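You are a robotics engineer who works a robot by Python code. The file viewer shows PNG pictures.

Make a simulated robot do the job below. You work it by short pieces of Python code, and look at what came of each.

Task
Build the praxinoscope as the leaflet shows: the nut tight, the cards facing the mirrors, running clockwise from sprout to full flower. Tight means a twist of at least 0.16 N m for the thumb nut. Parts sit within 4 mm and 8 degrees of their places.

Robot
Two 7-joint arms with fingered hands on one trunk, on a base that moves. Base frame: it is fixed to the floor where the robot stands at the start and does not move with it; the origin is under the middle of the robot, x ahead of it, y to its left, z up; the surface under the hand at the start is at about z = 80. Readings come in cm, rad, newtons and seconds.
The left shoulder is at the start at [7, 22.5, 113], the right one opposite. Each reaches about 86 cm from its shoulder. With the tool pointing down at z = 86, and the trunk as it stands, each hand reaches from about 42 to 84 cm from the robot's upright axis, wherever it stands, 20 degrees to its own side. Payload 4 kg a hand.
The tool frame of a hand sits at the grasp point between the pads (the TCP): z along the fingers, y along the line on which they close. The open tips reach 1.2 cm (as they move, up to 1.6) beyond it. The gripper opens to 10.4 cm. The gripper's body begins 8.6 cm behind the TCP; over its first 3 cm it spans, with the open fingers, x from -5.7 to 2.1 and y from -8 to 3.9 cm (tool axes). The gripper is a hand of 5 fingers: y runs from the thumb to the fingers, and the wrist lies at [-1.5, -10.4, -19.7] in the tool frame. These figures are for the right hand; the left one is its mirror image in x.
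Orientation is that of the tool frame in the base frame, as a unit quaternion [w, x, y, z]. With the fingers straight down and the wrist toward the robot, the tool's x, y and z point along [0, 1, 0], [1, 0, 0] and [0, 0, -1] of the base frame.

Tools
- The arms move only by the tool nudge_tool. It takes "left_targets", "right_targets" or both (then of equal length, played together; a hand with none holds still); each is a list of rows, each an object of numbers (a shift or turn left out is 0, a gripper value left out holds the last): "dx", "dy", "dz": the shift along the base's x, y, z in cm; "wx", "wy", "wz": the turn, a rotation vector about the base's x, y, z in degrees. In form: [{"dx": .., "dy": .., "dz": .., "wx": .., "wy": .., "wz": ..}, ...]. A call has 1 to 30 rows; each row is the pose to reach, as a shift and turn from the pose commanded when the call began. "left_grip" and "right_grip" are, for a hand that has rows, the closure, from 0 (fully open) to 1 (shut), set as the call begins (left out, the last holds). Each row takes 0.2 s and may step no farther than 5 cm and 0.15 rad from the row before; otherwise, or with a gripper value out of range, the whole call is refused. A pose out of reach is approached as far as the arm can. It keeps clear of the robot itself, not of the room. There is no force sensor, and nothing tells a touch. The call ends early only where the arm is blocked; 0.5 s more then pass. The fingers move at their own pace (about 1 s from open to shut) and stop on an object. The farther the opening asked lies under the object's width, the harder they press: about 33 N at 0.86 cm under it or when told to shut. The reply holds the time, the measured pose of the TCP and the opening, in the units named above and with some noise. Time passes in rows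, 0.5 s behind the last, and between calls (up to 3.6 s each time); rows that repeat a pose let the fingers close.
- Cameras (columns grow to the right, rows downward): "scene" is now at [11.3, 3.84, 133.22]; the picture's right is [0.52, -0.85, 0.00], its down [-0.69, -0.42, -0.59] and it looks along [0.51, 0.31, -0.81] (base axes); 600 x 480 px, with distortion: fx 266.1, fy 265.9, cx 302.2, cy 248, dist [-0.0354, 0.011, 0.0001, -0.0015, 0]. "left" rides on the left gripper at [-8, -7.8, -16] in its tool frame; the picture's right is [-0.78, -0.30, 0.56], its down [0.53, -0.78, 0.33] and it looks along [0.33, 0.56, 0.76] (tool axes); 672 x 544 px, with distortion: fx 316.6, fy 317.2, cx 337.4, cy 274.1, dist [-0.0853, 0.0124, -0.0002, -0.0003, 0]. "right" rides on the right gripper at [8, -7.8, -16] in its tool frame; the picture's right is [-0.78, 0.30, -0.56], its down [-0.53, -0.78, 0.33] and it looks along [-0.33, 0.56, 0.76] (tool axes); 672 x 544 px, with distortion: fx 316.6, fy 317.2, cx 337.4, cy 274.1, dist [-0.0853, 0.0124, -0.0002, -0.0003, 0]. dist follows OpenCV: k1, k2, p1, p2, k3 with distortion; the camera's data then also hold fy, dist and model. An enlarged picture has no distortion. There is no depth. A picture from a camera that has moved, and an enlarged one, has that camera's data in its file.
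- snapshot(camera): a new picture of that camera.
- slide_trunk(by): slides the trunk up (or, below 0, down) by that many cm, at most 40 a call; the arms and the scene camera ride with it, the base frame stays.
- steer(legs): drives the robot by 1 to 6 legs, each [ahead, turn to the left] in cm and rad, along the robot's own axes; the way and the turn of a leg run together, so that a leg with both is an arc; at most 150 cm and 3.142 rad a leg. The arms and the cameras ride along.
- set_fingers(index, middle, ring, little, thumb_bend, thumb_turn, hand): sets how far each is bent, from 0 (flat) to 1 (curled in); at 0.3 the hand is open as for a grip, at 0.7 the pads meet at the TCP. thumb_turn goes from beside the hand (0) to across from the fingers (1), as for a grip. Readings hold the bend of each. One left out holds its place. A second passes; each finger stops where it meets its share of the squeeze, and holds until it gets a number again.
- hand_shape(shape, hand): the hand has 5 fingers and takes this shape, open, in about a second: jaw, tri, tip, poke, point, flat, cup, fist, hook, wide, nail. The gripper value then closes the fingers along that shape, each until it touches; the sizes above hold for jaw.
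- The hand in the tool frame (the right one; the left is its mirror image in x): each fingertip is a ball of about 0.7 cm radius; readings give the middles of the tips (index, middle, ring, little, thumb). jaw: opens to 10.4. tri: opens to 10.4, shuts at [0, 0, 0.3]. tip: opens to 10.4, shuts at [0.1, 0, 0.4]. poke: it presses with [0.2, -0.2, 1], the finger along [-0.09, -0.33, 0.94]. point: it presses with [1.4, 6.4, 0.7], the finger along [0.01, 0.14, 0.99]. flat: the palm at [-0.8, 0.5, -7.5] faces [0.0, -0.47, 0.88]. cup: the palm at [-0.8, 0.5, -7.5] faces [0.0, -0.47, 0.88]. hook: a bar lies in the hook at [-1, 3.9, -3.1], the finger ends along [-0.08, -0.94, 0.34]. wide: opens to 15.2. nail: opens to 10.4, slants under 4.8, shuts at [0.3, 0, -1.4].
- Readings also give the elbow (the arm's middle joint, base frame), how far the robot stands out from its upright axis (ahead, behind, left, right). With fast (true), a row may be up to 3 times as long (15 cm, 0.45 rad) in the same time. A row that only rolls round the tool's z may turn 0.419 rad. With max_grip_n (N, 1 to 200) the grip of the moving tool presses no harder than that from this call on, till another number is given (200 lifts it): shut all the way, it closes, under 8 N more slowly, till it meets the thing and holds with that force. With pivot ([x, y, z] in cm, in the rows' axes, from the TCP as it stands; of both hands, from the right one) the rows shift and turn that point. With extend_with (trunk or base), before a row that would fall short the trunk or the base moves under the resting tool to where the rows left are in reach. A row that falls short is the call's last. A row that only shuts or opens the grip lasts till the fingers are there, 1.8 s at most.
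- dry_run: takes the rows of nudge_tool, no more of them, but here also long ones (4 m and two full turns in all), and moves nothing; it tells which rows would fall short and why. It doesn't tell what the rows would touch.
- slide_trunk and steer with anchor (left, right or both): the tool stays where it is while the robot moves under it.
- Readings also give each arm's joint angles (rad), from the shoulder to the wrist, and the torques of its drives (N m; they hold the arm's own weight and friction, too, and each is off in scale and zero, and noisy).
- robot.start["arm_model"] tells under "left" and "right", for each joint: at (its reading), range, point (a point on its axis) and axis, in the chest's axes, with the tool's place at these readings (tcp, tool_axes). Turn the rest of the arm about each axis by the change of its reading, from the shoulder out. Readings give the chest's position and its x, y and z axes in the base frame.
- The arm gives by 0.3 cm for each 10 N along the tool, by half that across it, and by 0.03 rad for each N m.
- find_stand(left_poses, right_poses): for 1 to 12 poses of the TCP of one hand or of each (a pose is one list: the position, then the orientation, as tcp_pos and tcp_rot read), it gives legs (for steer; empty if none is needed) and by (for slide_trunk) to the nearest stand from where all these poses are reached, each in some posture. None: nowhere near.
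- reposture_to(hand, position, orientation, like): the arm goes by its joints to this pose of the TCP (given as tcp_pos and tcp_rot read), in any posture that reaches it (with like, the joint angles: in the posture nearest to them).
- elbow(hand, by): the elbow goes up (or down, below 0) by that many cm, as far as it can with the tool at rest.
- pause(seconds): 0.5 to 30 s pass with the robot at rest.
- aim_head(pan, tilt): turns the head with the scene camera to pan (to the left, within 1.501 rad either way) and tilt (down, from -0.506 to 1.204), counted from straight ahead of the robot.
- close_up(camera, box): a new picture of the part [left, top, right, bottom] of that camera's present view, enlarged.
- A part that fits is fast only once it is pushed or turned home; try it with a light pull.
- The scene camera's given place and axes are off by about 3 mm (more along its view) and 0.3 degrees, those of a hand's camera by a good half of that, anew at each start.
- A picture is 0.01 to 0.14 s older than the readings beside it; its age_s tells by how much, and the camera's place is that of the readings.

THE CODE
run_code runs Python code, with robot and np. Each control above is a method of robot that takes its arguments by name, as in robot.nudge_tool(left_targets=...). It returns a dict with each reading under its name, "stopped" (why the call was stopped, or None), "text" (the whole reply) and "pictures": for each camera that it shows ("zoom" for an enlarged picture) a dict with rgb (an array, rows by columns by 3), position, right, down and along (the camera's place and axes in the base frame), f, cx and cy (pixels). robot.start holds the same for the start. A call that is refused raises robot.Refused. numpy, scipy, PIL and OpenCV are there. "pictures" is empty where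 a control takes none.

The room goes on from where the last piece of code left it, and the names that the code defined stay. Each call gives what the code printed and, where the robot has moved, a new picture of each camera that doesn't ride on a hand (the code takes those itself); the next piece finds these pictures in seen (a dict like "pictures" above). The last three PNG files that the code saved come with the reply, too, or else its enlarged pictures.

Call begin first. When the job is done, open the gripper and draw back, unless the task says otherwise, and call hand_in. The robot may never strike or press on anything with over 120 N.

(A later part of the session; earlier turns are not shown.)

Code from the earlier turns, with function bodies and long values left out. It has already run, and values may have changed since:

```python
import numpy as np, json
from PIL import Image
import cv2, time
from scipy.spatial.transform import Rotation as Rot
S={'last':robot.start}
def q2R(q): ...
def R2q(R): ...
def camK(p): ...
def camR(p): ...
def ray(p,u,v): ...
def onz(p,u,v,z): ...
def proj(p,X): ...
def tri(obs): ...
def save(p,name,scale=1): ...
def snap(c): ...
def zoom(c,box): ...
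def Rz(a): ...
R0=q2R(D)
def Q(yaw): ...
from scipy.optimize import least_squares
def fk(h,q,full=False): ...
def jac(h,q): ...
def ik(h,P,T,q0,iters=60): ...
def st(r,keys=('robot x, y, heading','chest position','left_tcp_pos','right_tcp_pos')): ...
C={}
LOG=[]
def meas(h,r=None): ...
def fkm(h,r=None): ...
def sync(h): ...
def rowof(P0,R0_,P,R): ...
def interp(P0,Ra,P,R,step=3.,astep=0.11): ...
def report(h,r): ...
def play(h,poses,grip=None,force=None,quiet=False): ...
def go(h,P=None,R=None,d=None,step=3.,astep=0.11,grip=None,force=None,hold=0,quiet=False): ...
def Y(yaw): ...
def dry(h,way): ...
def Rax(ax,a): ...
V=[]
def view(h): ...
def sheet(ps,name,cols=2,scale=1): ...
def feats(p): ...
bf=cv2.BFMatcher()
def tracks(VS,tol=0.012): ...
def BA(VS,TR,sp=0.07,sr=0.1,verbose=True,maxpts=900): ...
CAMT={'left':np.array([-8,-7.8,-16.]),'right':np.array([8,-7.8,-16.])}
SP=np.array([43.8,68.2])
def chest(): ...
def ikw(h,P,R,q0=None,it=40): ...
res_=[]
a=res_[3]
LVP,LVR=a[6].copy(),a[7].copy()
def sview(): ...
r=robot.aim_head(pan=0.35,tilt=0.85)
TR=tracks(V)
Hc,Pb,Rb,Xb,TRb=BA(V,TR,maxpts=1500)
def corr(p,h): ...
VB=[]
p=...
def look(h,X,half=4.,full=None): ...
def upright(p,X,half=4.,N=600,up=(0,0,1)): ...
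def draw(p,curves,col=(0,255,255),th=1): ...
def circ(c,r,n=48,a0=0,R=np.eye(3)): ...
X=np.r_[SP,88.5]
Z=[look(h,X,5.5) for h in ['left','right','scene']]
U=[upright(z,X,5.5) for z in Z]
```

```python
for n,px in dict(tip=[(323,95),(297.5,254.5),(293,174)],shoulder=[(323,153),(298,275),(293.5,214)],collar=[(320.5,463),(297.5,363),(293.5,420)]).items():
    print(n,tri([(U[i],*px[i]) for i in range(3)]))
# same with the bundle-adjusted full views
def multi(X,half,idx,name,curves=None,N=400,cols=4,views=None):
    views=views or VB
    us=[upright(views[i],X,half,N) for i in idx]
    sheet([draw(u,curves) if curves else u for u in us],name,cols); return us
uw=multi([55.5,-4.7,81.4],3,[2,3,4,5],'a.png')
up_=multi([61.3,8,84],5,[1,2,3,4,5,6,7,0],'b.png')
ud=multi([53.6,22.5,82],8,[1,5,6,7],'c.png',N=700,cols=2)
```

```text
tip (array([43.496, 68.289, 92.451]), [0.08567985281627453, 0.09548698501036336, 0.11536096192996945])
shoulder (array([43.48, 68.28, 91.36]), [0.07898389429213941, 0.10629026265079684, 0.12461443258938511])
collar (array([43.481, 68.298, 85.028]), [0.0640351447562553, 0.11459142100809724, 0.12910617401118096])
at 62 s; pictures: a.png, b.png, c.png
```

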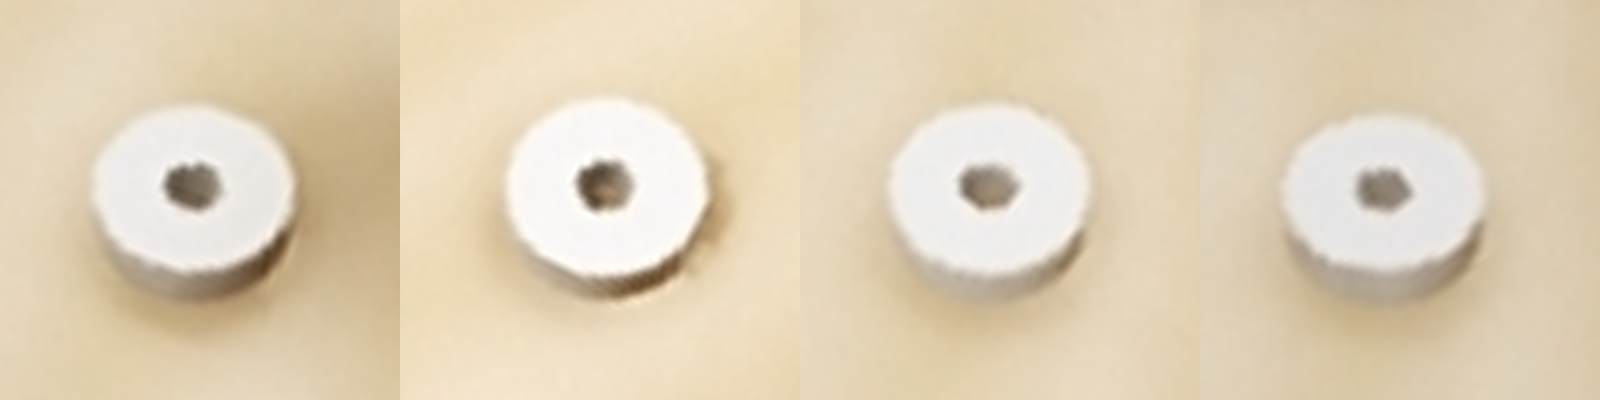

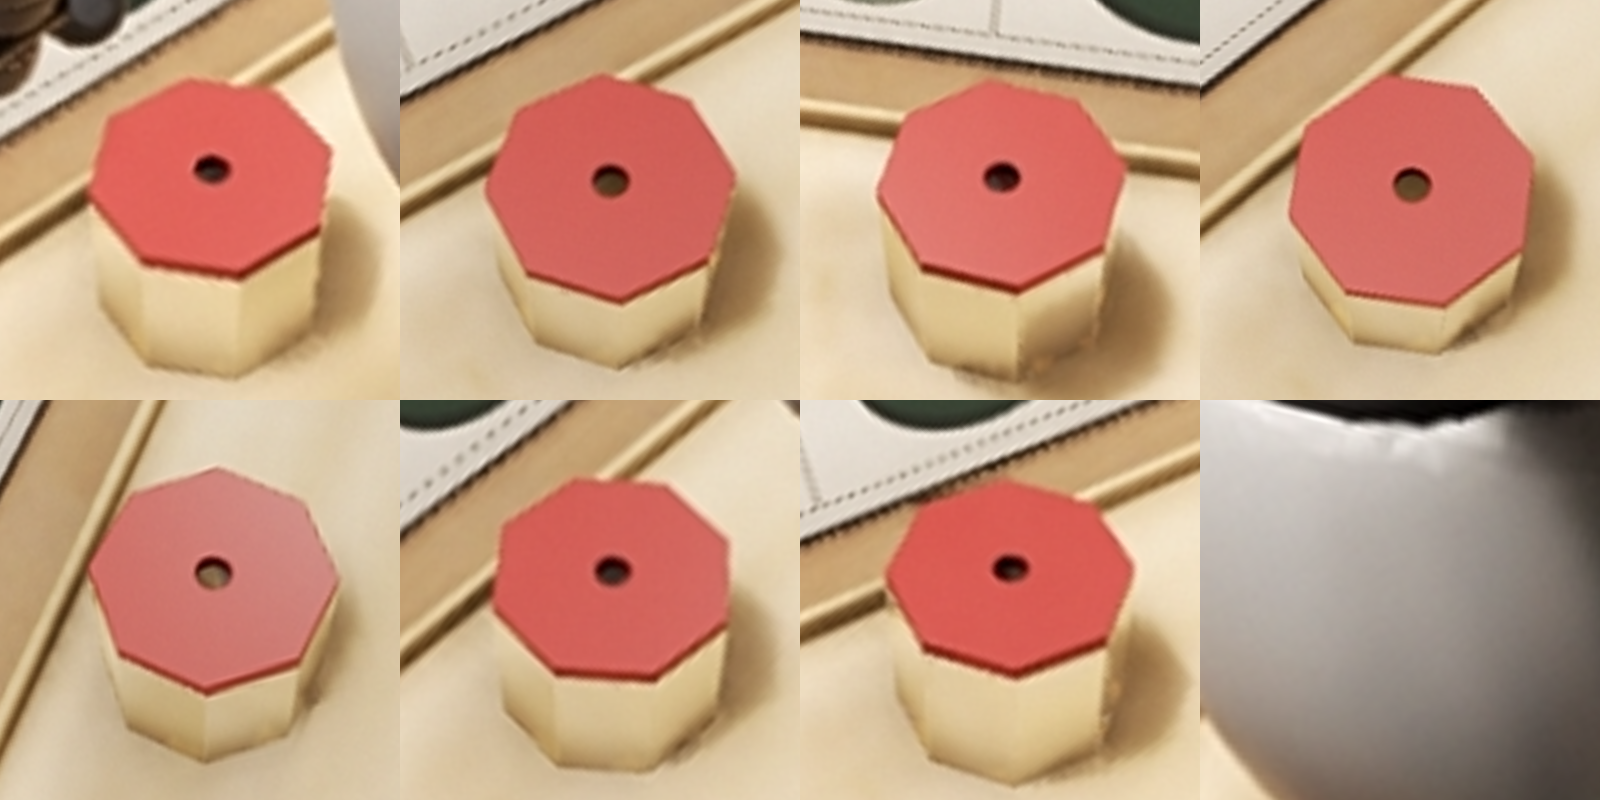

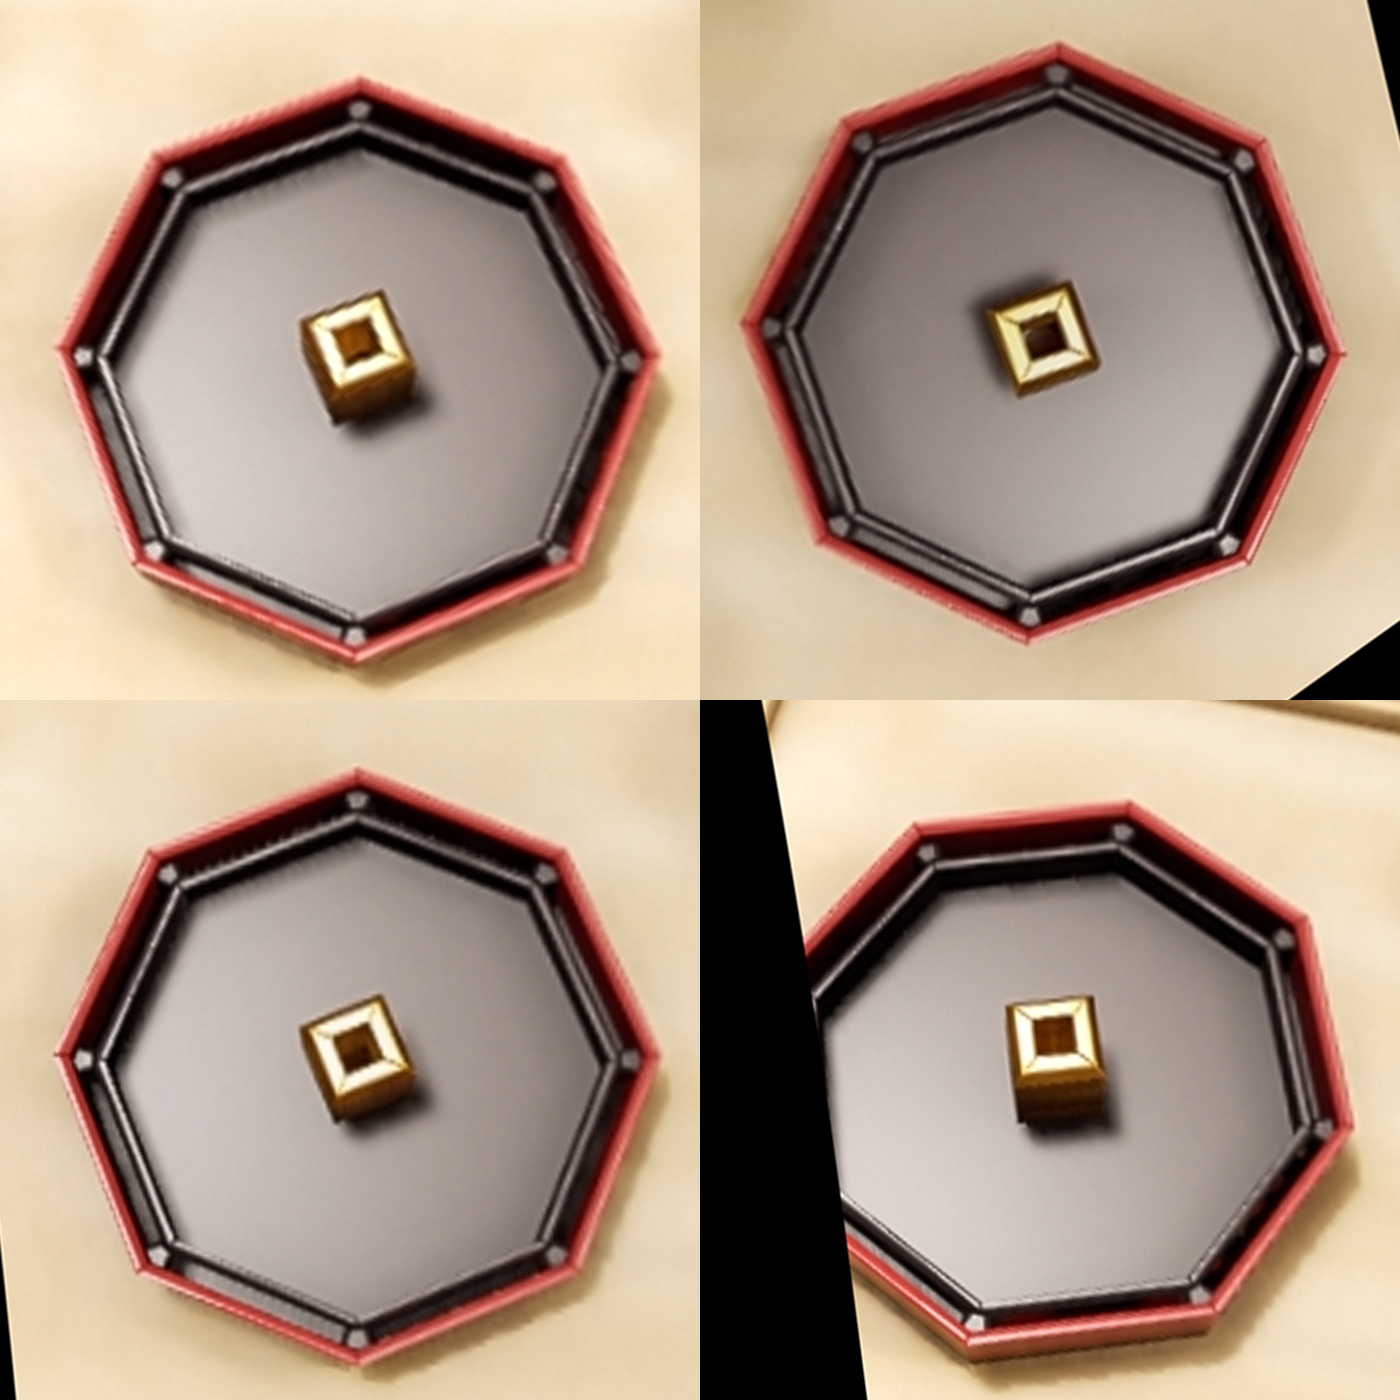

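```python
W_,e=tri([(u,*px) for u,px in zip(uw,[(193,187),(205,186),(189,187),(183,190)])]); print('washer',W_,np.round(e,2))
print(' r',np.linalg.norm(onz(uw[0],93,187,W_[2])-onz(uw[0],296,187,W_[2]))/2,'hole',np.linalg.norm(onz(uw[0],164,187,W_[2])-onz(uw[0],222,187,W_[2])))
def zat(p,u,v,xy):
    o,r=ray(p,u,v); t=(np.array(xy[:2])-o[:2])@r[:2]/(r[:2]@r[:2]); return o[2]+t*r[2]
a=onz(uw[3],183,268,W_[2]); print(' bottom',zat(uw[3],183,304,a))
PR_,e=tri([(u,*px) for u,px in zip(up_,[(212,169),(210,181),(202,177),(212,185),(213,173),(212,171),(210,168)])]); print('prism',PR_,np.round(e,2))
def polar(p,pxs,c):
    out=[]
    for px in pxs:
        d=onz(p,*px,c[2])-c; out.append((round(float(np.hypot(*d[:2])),2),round(float(np.degrees(np.arctan2(d[1],d[0]))%45),1),round(float(np.degrees(np.arctan2(d[1],d[0]))))))
    return out
print(polar(up_[4],[(216,66),(304,101),(340,180),(300,257),(206,287),(118,250),(89,169),(129,96)],PR_))
a=onz(up_[6],215,271,PR_[2]);print(' bottom',zat(up_[6],215,386,a), 'hole',np.linalg.norm(onz(up_[4],194,173,PR_[2])-onz(up_[4],232,173,PR_[2])))
HB_,e=tri([(u,*px) for u,px in zip(ud,[(355,338),(344,340),(355,345),(351,334)])]); print('hub',HB_,np.round(e,2))
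print(polar(ud[1],[(371,280),(404,369),(319,398),(285,311)],HB_))
print(polar(ud[1],[(356,315),(369,351),(332,364),(319,327)],HB_))
# rim corners
c0=[(360,75),(568,156),(662,355),(583,566),(355,660),(136,563),(56,349),(153,154)]
c1=[(359,41),(566,140),(645,354),(549,563),(329,643),(117,541),(41,324),(143,120)]
c2=[(358,67),(567,149),(661,355),(582,570),(358,664),(139,571),(54,355),(149,151)]
print([np.round(onz(ud[0],*a,82.3),1) for a in c0]); print([np.round(onz(ud[1],*a,82.3),1) for a in c1])
```

```text
washer [55.709 -4.959 81.305] [0.02 0.03 0.01 0.05]
 r 1.5327555461838211 hole 0.8758603121050452
 bottom 80.4408843578062
prism [60.991  7.902 85.452] [0.02 0.01 0.   0.01 0.01 0.   0.01]
[(3.05, 18.7, -71), (3.02, 17.1, -118), (3.04, 16.4, -164), (3.0, 17.1, 152), (3.0, 16.6, 107), (3.04, 17.7, 63), (3.0, 18.2, 18), (3.0, 19.1, -26)]
 bottom 80.63645187730891 hole 0.913328105454476
hub [53.467 22.399 83.28 ] [0.02 0.03 0.01 0.05]
[(1.43, 22.7, 158), (1.44, 19.1, 64), (1.41, 21.5, -23), (1.47, 20.5, -115)]
[(0.59, 22.8, 158), (0.57, 19.9, 65), (0.61, 17.0, -28), (0.64, 20.4, -115)]
[array([60.4, 22.1, 82.3]), array([58.2, 17.2, 82.3]), array([53.2, 15.5, 82.3]), array([48.5, 17.6, 82.3]), array([46.6, 22.6, 82.3]), array([48.8, 27.3, 82.3]), array([53.7, 29.2, 82.3]), array([58.5, 27. , 82.3])]
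[array([46.5, 22.6, 82.3]), array([48.7, 27.4, 82.3]), array([53.6, 29.2, 82.3]), array([58.3, 27. , 82.3]), array([60.2, 22.1, 82.3]), array([58. , 17.3, 82.3]), array([53.1, 15.5, 82.3]), array([48.4, 17.7, 82.3])]
at 62 s; pictures: none, as the robot has not moved
```

```python
SP=np.array([43.49,68.29])
def shape(h,s):
    r=robot.hand_shape(shape=s,hand=h); S['last']=r; return r
def grip(h,g,force=None,n=2,quiet=False):
    r=play(h,[C[h]]*n,grip=g,force=force,quiet=True)
    if not quiet: print('grip',g,'w',r[h+'_grip_width'],'bend',r[h+'_bend'],'tips',r[h+'_fingertips'])
    return r
go('right',[46,66,100],20)
ims=[]
for s in ['tri','tip','nail']:
    shape('right',s)
    for g in [0.5,0.6,0.7]:
        print(s,end=' ');grip('right',g)
    X=C['right'][0]+[0,0,2]
    ims+=[upright(look(h,X,6),X,6,500) for h in ['left','right']]
sheet(ims[0::2]+ims[1::2],'a.png',3)
```

```text
right cmd [ 46.  66. 100.] meas-cmd [0.05 0.04 0.28] rot [-0.1  0.1 -0.2] w 10.36 q [ 1.58 -0.18 -1.63  1.42 -2.18  1.35 -1.78] 
tri grip 0.5 w 5.06 bend [0.5, 0.5, 0.95, 0.96, 0.5, 1.0] tips [[0.92, 3.27, 0.39], [-0.93, 3.34, 0.49], [-2.47, -0.68, -5.52], [-3.74, -0.79, -6.26], [-0.04, -3.33, 0.35]]
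tri grip 0.6 w 4.16 bend [0.54, 0.54, 0.95, 0.96, 0.53, 1.0] tips [[0.75, 2.76, 0.39], [-0.97, 2.8, 0.4], [-2.47, -0.68, -5.52], [-3.52, -0.71, -6.29], [-0.07, -2.82, 0.32]]
tri grip 0.7 w 3.0 bend [0.59, 0.58, 0.95, 0.96, 0.58, 1.0] tips [[0.82, 2.22, 0.38], [-0.91, 2.33, 0.42], [-2.5, -0.69, -5.57], [-3.59, -0.92, -6.22], [0.03, -2.23, 0.34]]
tip grip 0.5 w 5.13 bend [0.5, 0.93, 0.95, 0.96, 0.5, 1.0] tips [[0.0, 3.36, 0.34], [-0.85, -0.44, -4.71], [-2.54, -0.71, -5.52], [-3.73, -0.85, -6.13], [0.05, -3.36, 0.28]]
tip grip 0.6 w 4.31 bend [0.54, 0.93, 0.95, 0.96, 0.53, 1.0] tips [[-0.06, 2.85, 0.39], [-0.85, -0.44, -4.71], [-2.41, -0.71, -5.5], [-3.73, -0.85, -6.13], [0.02, -2.83, 0.35]]
tip grip 0.7 w 2.94 bend [0.57, 0.93, 0.95, 0.96, 0.59, 1.0] tips [[0.16, 2.3, 0.38], [-0.85, -0.44, -4.71], [-2.49, -0.66, -5.52], [-3.73, -0.85, -6.13], [0.05, -2.32, 0.34]]
nail grip 0.5 w 5.29 bend [0.57, 0.93, 0.95, 0.96, 0.38, 1.0] tips [[-0.07, 3.17, -1.08], [-0.85, -0.44, -4.71], [-2.49, -0.66, -5.52], [-3.67, -0.82, -6.29], [0.0, -3.25, -1.21]]
nail grip 0.6 w 4.29 bend [0.64, 0.93, 0.95, 0.96, 0.42, 1.0] tips [[0.12, 2.87, -1.33], [-0.85, -0.44, -4.71], [-2.52, -0.77, -5.47], [-3.67, -0.82, -6.29], [0.15, -2.76, -1.45]]
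nail grip 0.7 w 3.15 bend [0.7, 0.93, 0.95, 0.96, 0.5, 1.0] tips [[0.25, 2.28, -1.41], [-0.85, -0.44, -4.71], [-2.5, -0.77, -5.56], [-3.67, -0.82, -6.29], [0.2, -2.33, -1.48]]
at 77 s; pictures: scene, a.png
```

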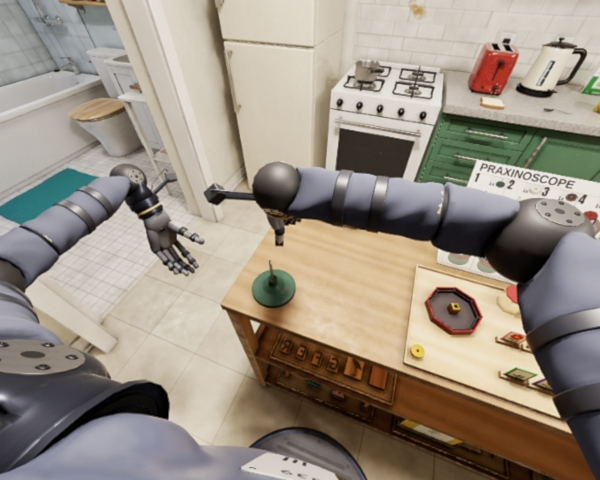

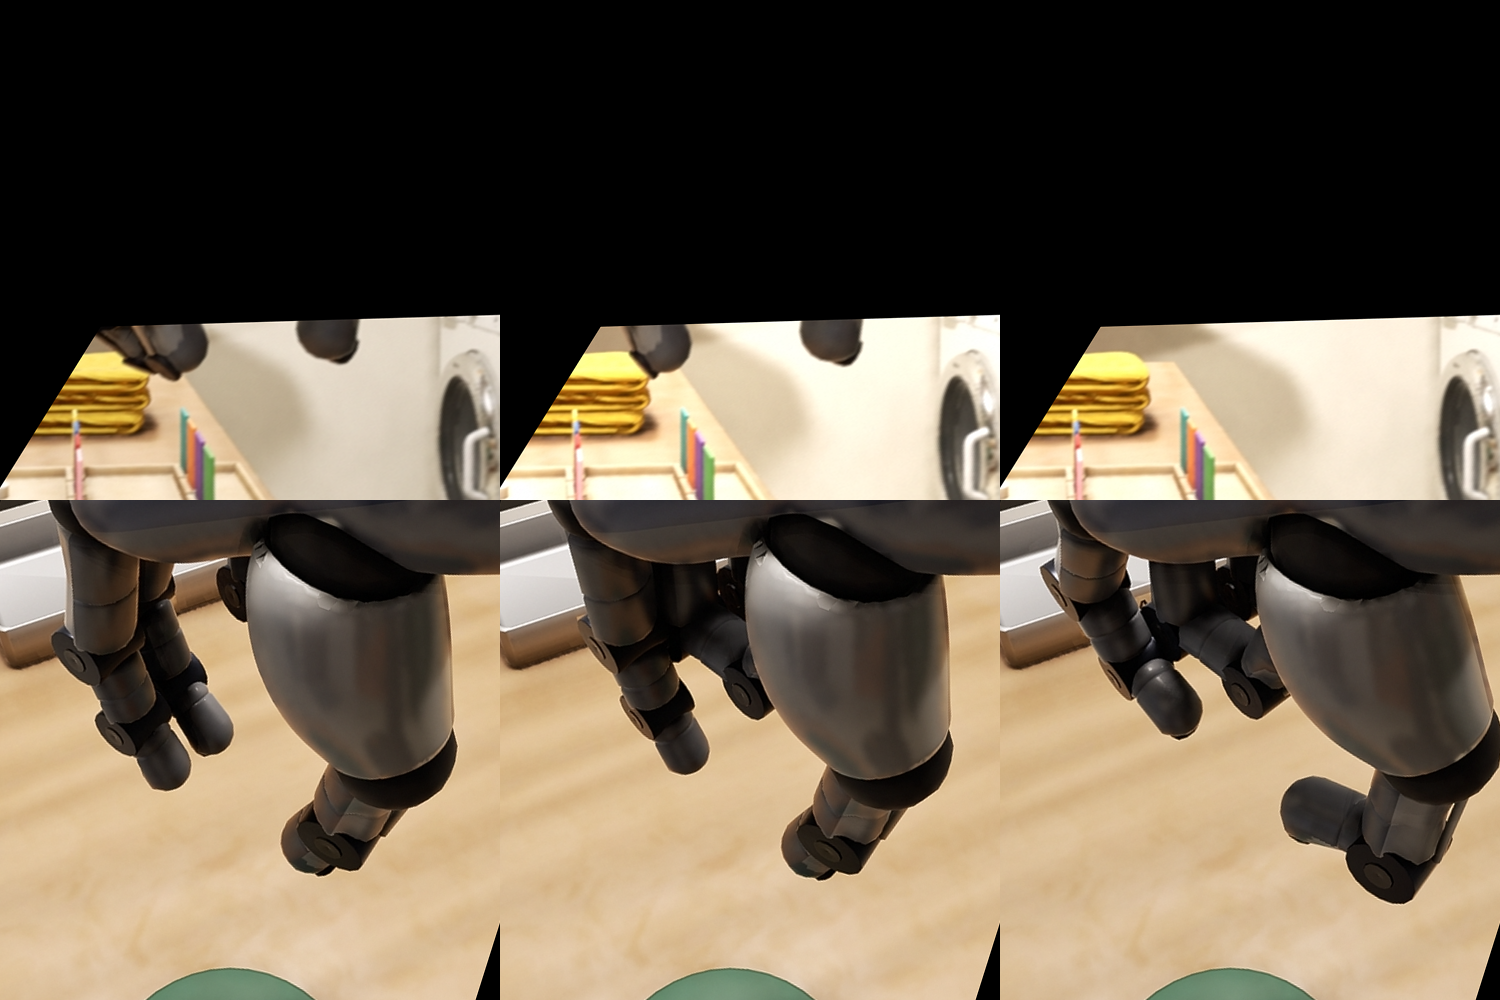

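```python
shape('right','tri'); grip('right',0.58)
go('right',[48,40,102],5,quiet=True); go('right',[52,5,98],-30,quiet=True)
go('right',[55.71,-4.96,88],-40,hold=1)
f=corr(snap('right'),'right')
X=np.array([55.71,-4.96,81.3])
z=look('right',X,3,f); u=upright(z,X,3)
u2=draw(u,[circ(X,1.53),circ(X,.44),circ(X-[0,0,.8],1.53)])
zs=look('right',[50.5,4,83],9,f); us=upright(zs,[50.5,4,83],9)
sheet([u2,us],'a.png')
uc=multi([47,3,83],13,[3,4,5,7],'b.png',N=800,cols=2)
```

```text
grip 0.58 w 4.4 bend [0.54, 0.53, 0.95, 0.96, 0.52, 1.0] tips [[0.93, 2.78, 0.36], [-0.83, 2.92, 0.4], [-2.5, -0.77, -5.56], [-3.68, -0.84, -6.06], [0.02, -2.96, 0.24]]
right cmd [55.71 -4.96 88.  ] meas-cmd [ 0.16 -0.4   0.02] rot [-0.2 -0.1  0.1] w 4.35 q [ 1.45  1.18 -1.82  1.51 -2.28  0.98 -1.77]
at 87 s; pictures: scene, a.png, b.png
```

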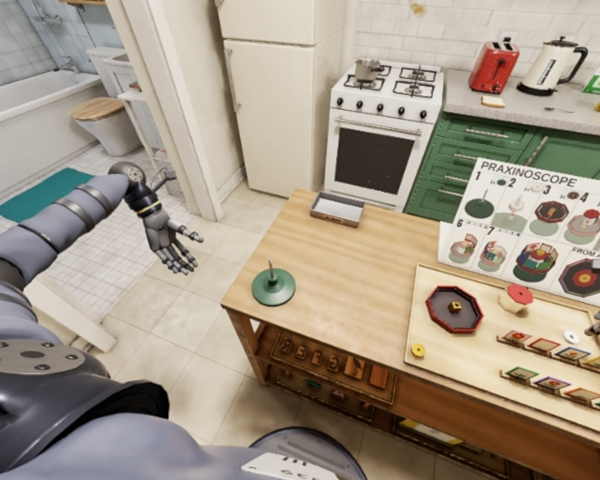

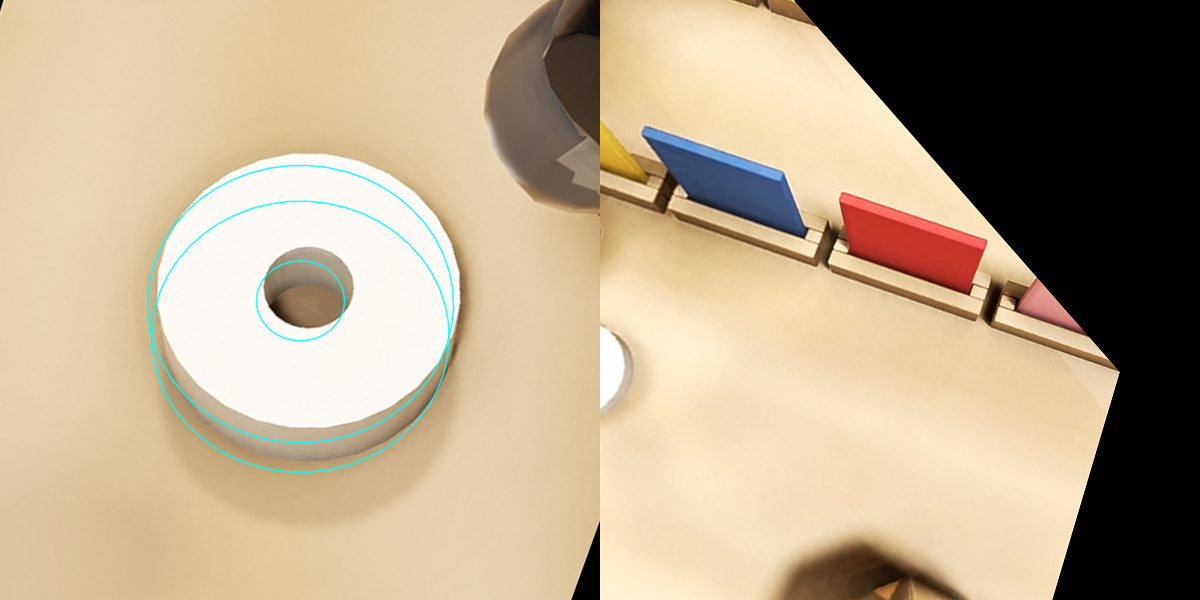

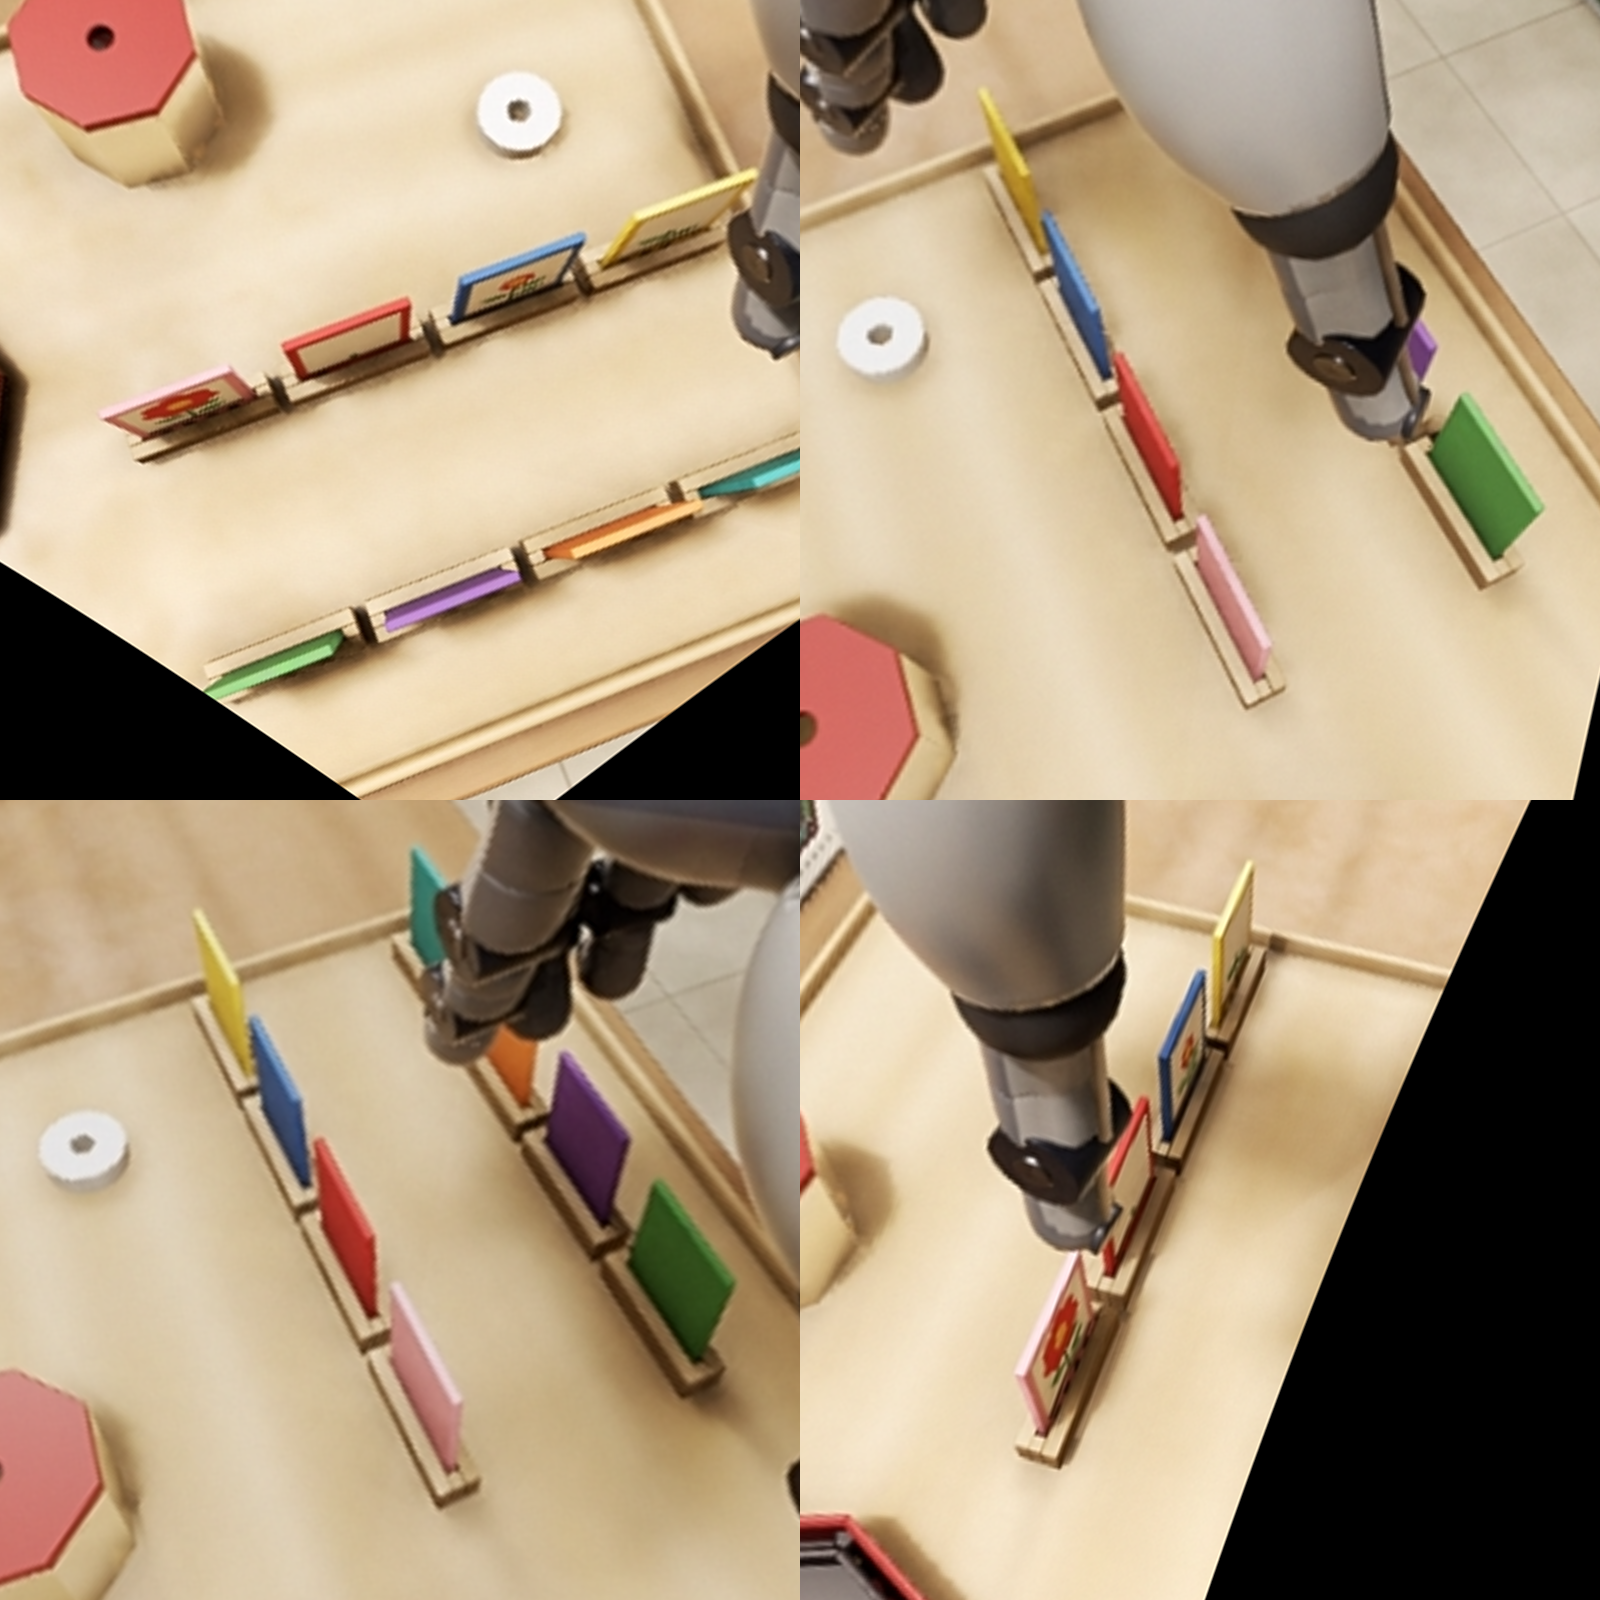

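```python
for n,obs in dict(pinkL=[(0,103,415),(1,468,647),(2,459,605),(3,222,572)],pinkR=[(0,230,370),(1,401,519),(2,397,486),(3,276,455)],
   redL=[(0,285,346),(1,375,468),(2,373,438)],redR=[(0,408,301),(1,320,356),(2,321,341),(3,343,300)],
   blueL=[(0,461,281),(2,297,299),(3,364,252)],blueR=[(0,583,237),(1,248,214),(2,256,218),(3,401,172)],
   yelR=[(0,755,173),(1,184,91),(2,199,112),(3,449,63)],greenL=[(1,739,508),(2,731,480)],greenR=[(1,665,397),(2,659,382),(0,332,648)]).items():
    X,e=tri([(uc[i],u,v) for i,u,v in obs]); print(n,X,np.round(e,2))
MAPX=[];MAPD=[]
for X,(X0,g) in zip(Xb,TRb):
    e=[np.linalg.norm(proj(VB[i],X)[0]-V[i]['kp'][k]) for i,k in g]
    if max(e)<1.0:
        for i,k in g: MAPX.append(X);MAPD.append(V[i]['des'][k])
MAPX=np.array(MAPX);MAPD=np.array(MAPD);print(len(MAPX))
def pnp(f,verbose=False):
    """refine a corrected full picture's pose against the map"""
    f=feats(dict(f)); Xs=[];ns=[]
    for ms in bf.knnMatch(f['des'],MAPD,k=8):
        a=ms[0]; o=[m for m in ms if np.any(MAPX[m.trainIdx]!=MAPX[a.trainIdx])]
        if o and a.distance>0.8*o[0].distance: continue
        Xs.append(MAPX[a.trainIdx]);ns.append(f['n'][a.queryIdx])
    Xs=np.array(Xs);ns=np.array(ns); Rc=camR(f);Pc=np.array(f['position'])
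    def rp(x):
        Xc=(Xs-Pc-x[:3])@(Rot.from_rotvec(x[3:],degrees=True).as_matrix()@Rc).T
        return (Xc[:,:2]/Xc[:,2:]-ns)*f['f']
    ok=np.linalg.norm(rp(np.zeros(6)),axis=1)<6; Xs=Xs[ok];ns=ns[ok]
    s=least_squares(lambda x:np.r_[rp(x).ravel()/0.4,x[:3]/0.08,x[3:]/0.1],np.zeros(6),loss='soft_l1',f_scale=1.5)
    sd=np.sqrt(np.diag(np.linalg.inv(s.jac.T@s.jac)))
    if verbose: print('pnp n',len(Xs),'near',int((np.linalg.norm(Xs-Pc,axis=1)<70).sum()),s.x,'sd',sd[:3],'med',np.median(np.linalg.norm(rp(s.x),axis=1)))
    f['position']=Pc+s.x[:3]; f['right'],f['down'],f['along']=Rot.from_rotvec(s.x[3:],degrees=True).as_matrix()@Rc
    return f
# mount: camera pose in the tool frame, from all views
MT={};MR={}
for h in ['left','right']:
    idx=[i for i,p in enumerate(V) if p['h']==h]
    MT[h]=np.mean([V[i]['meas'][1].T@(VB[i]['position']-V[i]['meas'][0]) for i in idx],0)
    MR[h]=Rot.from_matrix([camR(VB[i])@V[i]['meas'][1] for i in idx]).mean().as_matrix()
    print(h,MT[h],np.std([V[i]['meas'][1].T@(VB[i]['position']-V[i]['meas'][0]) for i in idx],0))
def toolof(f,h):
    R=camR(f).T@MR[h]; return np.array(f['position'])-R@MT[h],R
def shot(h,verbose=False):
    return pnp(corr(snap(h),h),verbose)
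def look(h,X,half=4.,f=None):
    f=f or shot(h); uv=proj(f,X)[0]
    Xc=camR(f)@(np.array(X)-f['position']); s=half*f['f']/Xc[2]*(1+0.5*(Xc[0]**2+Xc[1]**2)/Xc[2]**2)*1.2
    Hh,Ww=f['rgb'].shape[:2]; s=max(s,Hh/12); sx=s*Ww/Hh
    box=[max(0,uv[0]-sx),max(0,uv[1]-s),min(Ww,uv[0]+sx),min(Hh,uv[1]+s)]
    z=dict(zoom(h,np.round(box))); z['zoom']=True; z['h']=h
    for k in ['position','right','down','along']: z[k]=f[k]
    return z
f=shot('right',True); P,R=toolof(f,'right'); print(P,meas('right')[0],C['right'][0],Rot.from_matrix(R@C['right'][1].T).as_rotvec(degrees=True))
X=np.array([55.71,-4.96,81.3]);u=upright(look('right',X,3,f),X,3)
save(draw(u,[circ(X,1.53),circ(X,.44),circ(X-[0,0,.8],1.53)]),'a.png')
```

```text
pinkL [49.174 11.41  86.032] [0.02 0.06 0.07 0.11]
pinkR [49.164  7.522 85.953] [0.01 0.01 0.02 0.03]
redL [49.185  5.814 86.057] [0.06 0.04 0.04]
redR [49.174  1.945 86.11 ] [0.05 0.04 0.04 0.03]
blueL [49.193  0.193 86.262] [0.05 0.08 0.11]
blueR [49.158 -3.661 86.139] [0.03 0.04 0.05 0.03]
yelR [49.183 -9.294 86.138] [0.04 0.05 0.04 0.05]
greenL [40.822 11.444 86.486] [0.03 0.03]
greenR [40.61   7.503 85.969] [0.06 0.01 0.07]
5121
left [ -8.189  -8.01  -16.336] [0.069 0.072 0.066]
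right [  7.953  -7.577 -16.043] [0.076 0.054 0.061]
pnp n 139 near 105 [ 0.022 -0.044 -0.17   0.039  0.194 -0.098] sd [0.011 0.006 0.01 ] med 0.5038983364815435
[55.889 -5.37  87.898] [55.87 -5.36 88.02] [55.71 -4.96 88.  ] [-0.082  0.058  0.16 ]
at 87 s; pictures: a.png
```

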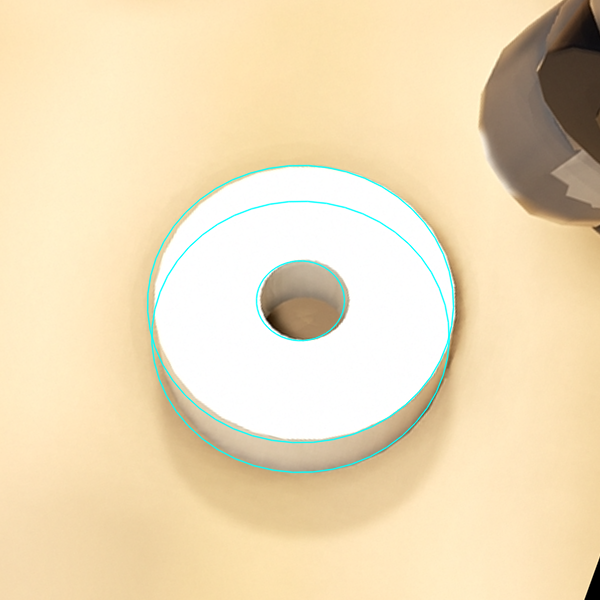

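```python
def actual(h,verbose=False):
    f=shot(h,verbose); P,R=toolof(f,h); return P,R,f
def servo(h,P,R=None,n=2,tol=0.04,step=1.0,rot=True):
    """bring the true tool pose to P,R using the map"""
    P=np.array(P,float); R=None if R is None else (Y(R) if np.isscalar(R) else R)
    for k in range(n+1):
        Pa,Ra,f=actual(h); e=P-Pa; dR=np.eye(3) if R is None or not rot else R@Ra.T
        w=Rot.from_matrix(dR).as_rotvec(degrees=True)
        if (np.linalg.norm(e)<tol and np.linalg.norm(w)<0.3) or k==n: break
        go(h,C[h][0]+e,dR@C[h][1],step=step,hold=1,quiet=True)
    print('servo',h,'at',np.round(Pa,2),'err',np.round(e,2),np.round(w,1),'cmd-act',np.round(C[h][0]-Pa,2),'meas',meas(h)[0],'w',S['last'][h+'_grip_width'])
    return Pa,Ra,f
WA=np.array([55.70,-4.98,81.3])
Pa,Ra,f=servo('right',[55.65,-4.93,83.2],-40)
Pa,Ra,f=servo('right',[55.65,-4.93,81.9],-40,step=0.5)
u=upright(look('right',WA,4,f),WA,4)
robot.aim_head(pan=-0.6,tilt=0.75)
fs=shot('scene',True); us=upright(look('scene',WA+[0,0,1],5,fs),WA+[0,0,1],5)
sheet([u,us],'a.png')
```

```text
servo right at [55.53 -4.86 83.17] err [ 0.12 -0.07  0.03] [-0.1  0.3  0.4] cmd-act [0.11 0.13 0.03] meas [55.48 -4.99 83.12] w 4.35
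servo right at [55.49 -4.97 81.88] err [0.16 0.04 0.02] [ 0.   0.  -0.1] cmd-act [0.18 0.02 0.08] meas [55.44 -5.09 81.9 ] w 4.35
pnp n 198 near 0 [-0.11   0.072  0.023  0.028  0.011  0.02 ] sd [0.032 0.035 0.039] med 0.3186488160534612
at 92 s; pictures: scene, a.png
```

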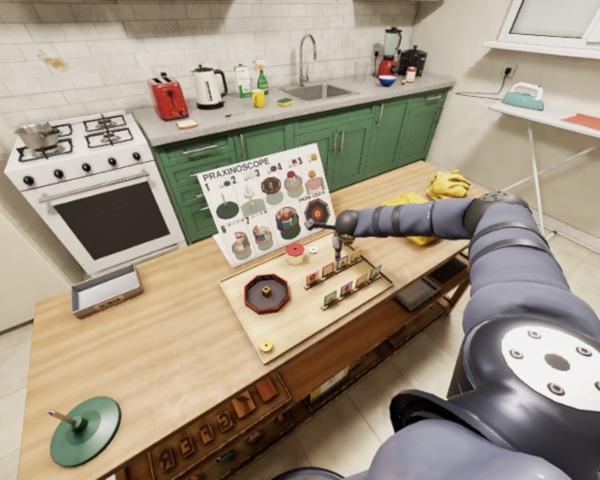

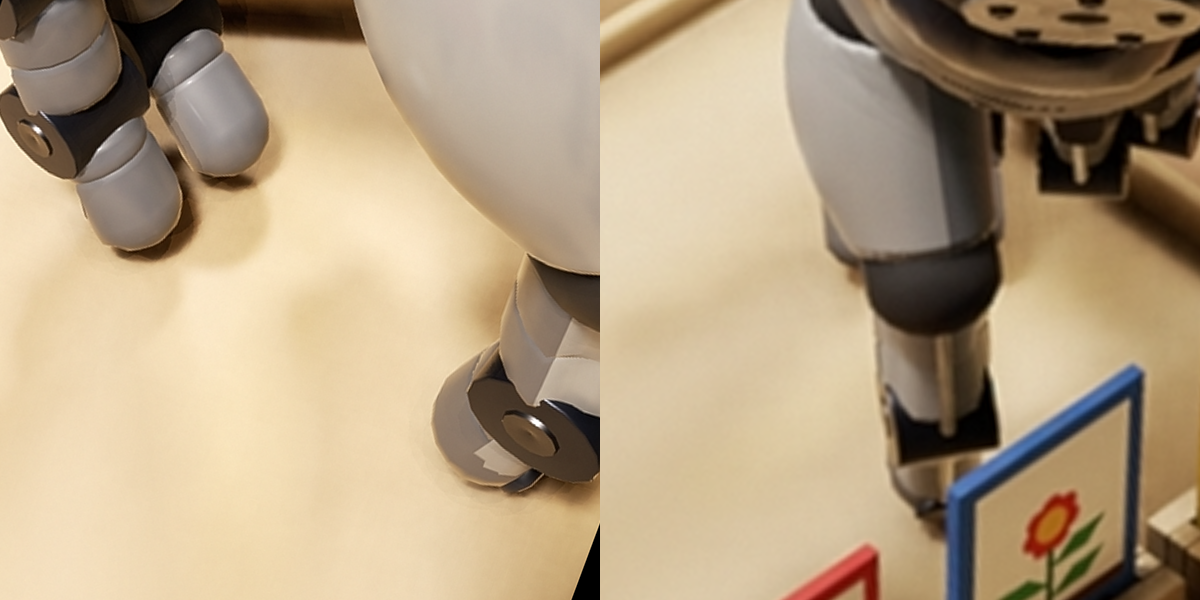

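```python
for h,c,m,k in LOG[-9:]:
    print(h,np.round(c[0],2),np.round(Rot.from_matrix(c[1]@Y(-40).T).as_rotvec(degrees=True),1),m[0],np.round(Rot.from_matrix(m[1]@Y(-40).T).as_rotvec(degrees=True),1))
print(S['last']['text'])
print(onz(fs,313,250,81.3))
save(f,'a.png'); save(look('scene',[56,3,82],13,fs),'b.png')
```

```text
right [ 46.  66. 100.] [ 0.  0. 60.] [ 46.09  66.05 100.24] [ 0.2 -0.1 59.8]
right [ 46.  66. 100.] [ 0.  0. 60.] [ 46.09  66.05 100.24] [ 0.2 -0.1 59.8]
right [ 48.  40. 102.] [ 0.  0. 45.] [ 48.02  39.75 101.86] [-0.1 -0.2 44.9]
right [52.  5. 98.] [ 0.  0. 10.] [51.98  5.12 98.11] [-0.   0.1 10. ]
right [55.71 -4.96 88.  ] [0. 0. 0.] [55.87 -5.36 88.02] [-0.2 -0.1  0.1]
right [55.48 -4.52 83.29] [ 0.1 -0.1 -0.2] [55.54 -4.8  83.29] [-0.1 -0.   0.1]
right [55.64 -4.73 83.21] [ 0.2 -0.2 -0.3] [55.48 -4.99 83.12] [ 0.1 -0.3 -0.4]
right [55.76 -4.81 81.95] [0.1 0.2 0.1] [55.67 -4.72 82.06] [-0.2  0.2  0.2]
right [55.66 -4.94 81.96] [ 0.1  0.  -0.1] [55.44 -5.09 81.9 ] [-0.2  0.2  0.2]
clock: 90.6
left_tcp_pos: [39.6, 87.12, 90.8]
left_tcp_rot: [-0.085, -0.021, 0.835, -0.543]
left_grip_width: 10.38
left_shape: jaw
left_bend: [0.3, 0.3, 0.3, 0.3, 0.3, 0.97]
left_fingertips: [[-0.63, 5.84, 0.37], [1.1, 5.96, 0.34], [2.79, 5.99, 0.03], [4.29, 5.64, -1.88], [0.01, -5.93, 0.18]]
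left_joint angles: [0.504, 1.199, -0.508, 1.335, 1.747, -1.73, 1.524]
left_joint torques: [9.57, 12.16, 6.84, 1.62, 0.45, -0.24, -0.03]
left_elbow: [10.57, 97.13, 110.59]
right_tcp_pos: [55.44, -5.09, 81.9]
right_tcp_rot: [0.001, 0.906, 0.424, -0.002]
right_grip_width: 4.35
right_shape: tri
right_bend: [0.53, 0.53, 0.95, 0.96, 0.52, 1.0]
right_fingertips: [[0.93, 2.78, 0.36], [-0.83, 2.92, 0.4], [-2.5, -0.77, -5.56], [-3.68, -0.84, -6.06], [0.02, -2.96, 0.24]]
right_joint angles: [1.325, 1.121, -1.834, 1.433, -2.367, 0.876, -1.656]
right_joint torques: [12.16, 4.63, 6.94, -0.2, -0.3, 0.06, -0.06]
right_elbow: [20.15, -6.99, 116.23]
right joints allow a turn about the tool's z of: [1.745, -0.524]
trunk travel left (down, up): [-70.4, 23.6]
robot x, y, heading: [-3.12, 43.82, 0.013]
stands out: [62.9, 27.0, 61.3, 58.0]
chest position: [-3.01, 44.01, 120.87]
chest axes: [[0.9999, 0.0156, 0.0], [-0.0156, 0.9999, 0.0001], [0.0, -0.0001, 1.0]]
head pan, tilt: [0.349, 0.85]
[60.802  0.822 81.3  ]
at 92 s; pictures: a.png, b.png
```

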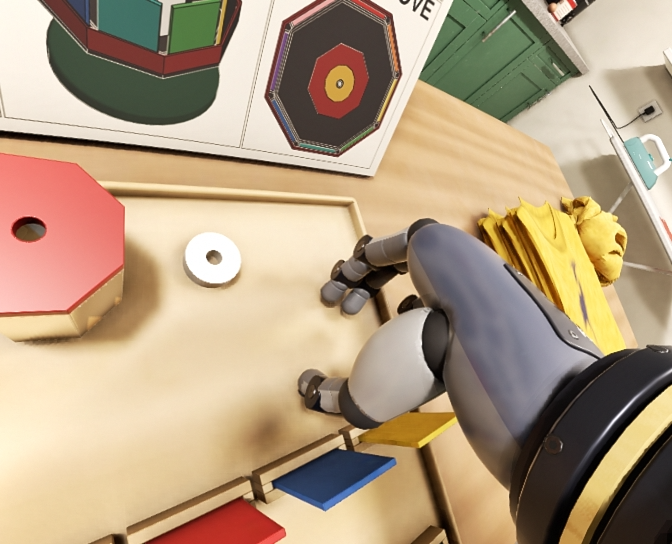

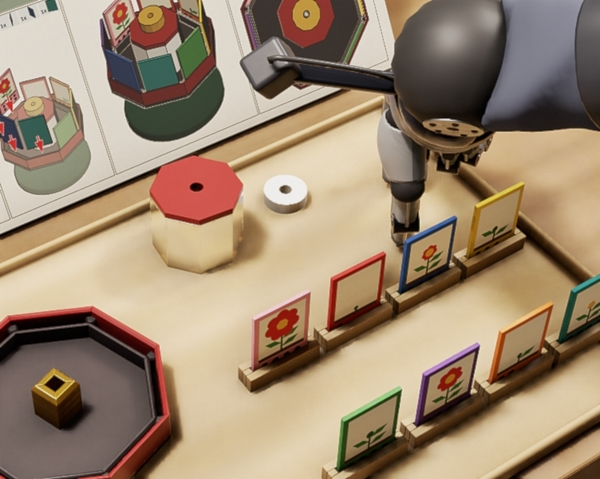

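```python
import os
print(sorted(os.listdir('.'))[-30:])
print(onz(f,213.5,257,81.3), tri([(f,213.5,257),(fs,313,249)]))
```

```text
['.link', '.mark', '.new', '.shown', 'a.png', 'b.png', 'c.png', 'now.json', 'pics', 'printed.txt']
[61.142  0.682 81.3  ] (array([61.034,  0.718, 81.524]), [0.041647663728013824, 0.041647663728024475])
at 92 s; pictures: none, as the robot has not moved
```

```python
fl=sorted(os.listdir('pics')); print(fl[-24:])
rr=[x for x in fl if 'right' in x and x.endswith('.png')][-7:]
print(rr)
if rr: sheet([np.array(Image.open('pics/'+x).convert('RGB'))[180:480,150:450] for x in rr],'a.png',4,1.3)
```

```text
['124_zoom.json', '124_zoom.png', '125_right.json', '125_right.png', '127_right.json', '127_right.png', '129_right.json', '129_right.png', '130_right.json', '130_right.png', '132_right.json', '132_right.png', '134_right.json', '134_right.png', '135_zoom.json', '135_zoom.png', '137_scene.json', '137_scene.png', '138_zoom.json', '138_zoom.png', '139_scene.json', '139_scene.png', '140_zoom.json', '140_zoom.png']
['123_right.png', '125_right.png', '127_right.png', '129_right.png', '130_right.png', '132_right.png', '134_right.png']
at 92 s; pictures: a.png
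```

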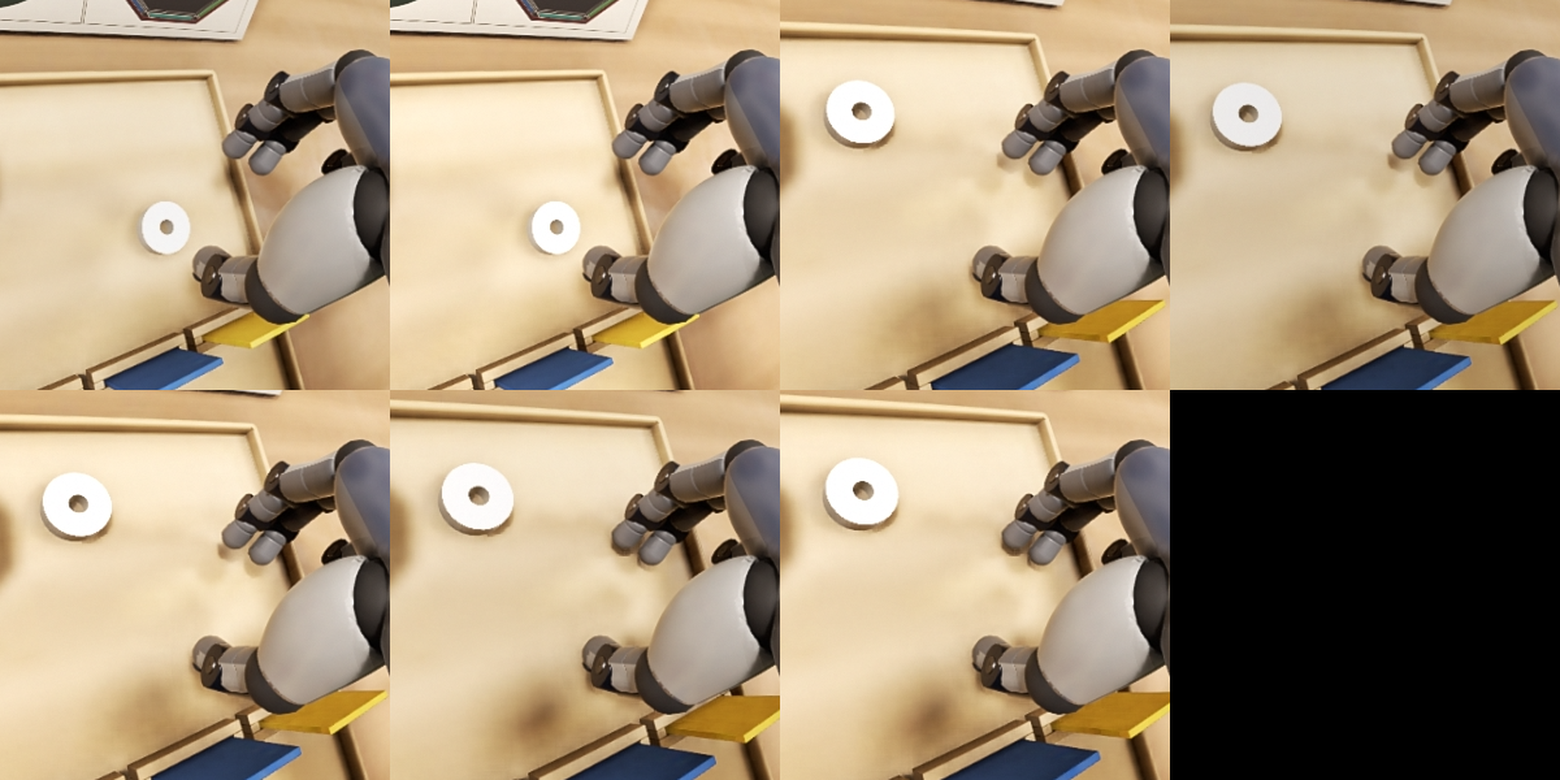

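```python
go('right',d=[0,0,7],step=1.5)
WA=onz(f,213.5,257,81.3)
go('right',[WA[0],WA[1],88.5],-15,step=1.5,hold=1)
Pa,Ra,f=actual('right',True); print(Pa)
u=upright(look('right',WA,4,f),WA,4)
save(draw(u,[circ(WA,1.5),circ(WA,.44)]),'a.png'); save(f,'b.png')
```

```text
right cmd [55.66 -4.94 88.96] meas-cmd [-0.27 -0.14 -0.02] rot [-0.3  0.1 -0. ] w 4.35 q [ 1.44  1.2  -1.78  1.54 -2.28  1.01 -1.78] 
right cmd [61.14  0.68 88.5 ] meas-cmd [-0.2  -0.03  0.05] rot [-0.1  0.1 -0.4] w 4.35 q [ 1.45  1.06 -1.8   1.39 -2.1   0.76 -2.23] 
pnp n 296 near 260 [-0.046  0.147 -0.08  -0.075  0.028  0.025] sd [0.007 0.006 0.008] med 0.44761942259407017
[60.961  0.625 88.558]
at 95 s; pictures: scene, a.png, b.png
```

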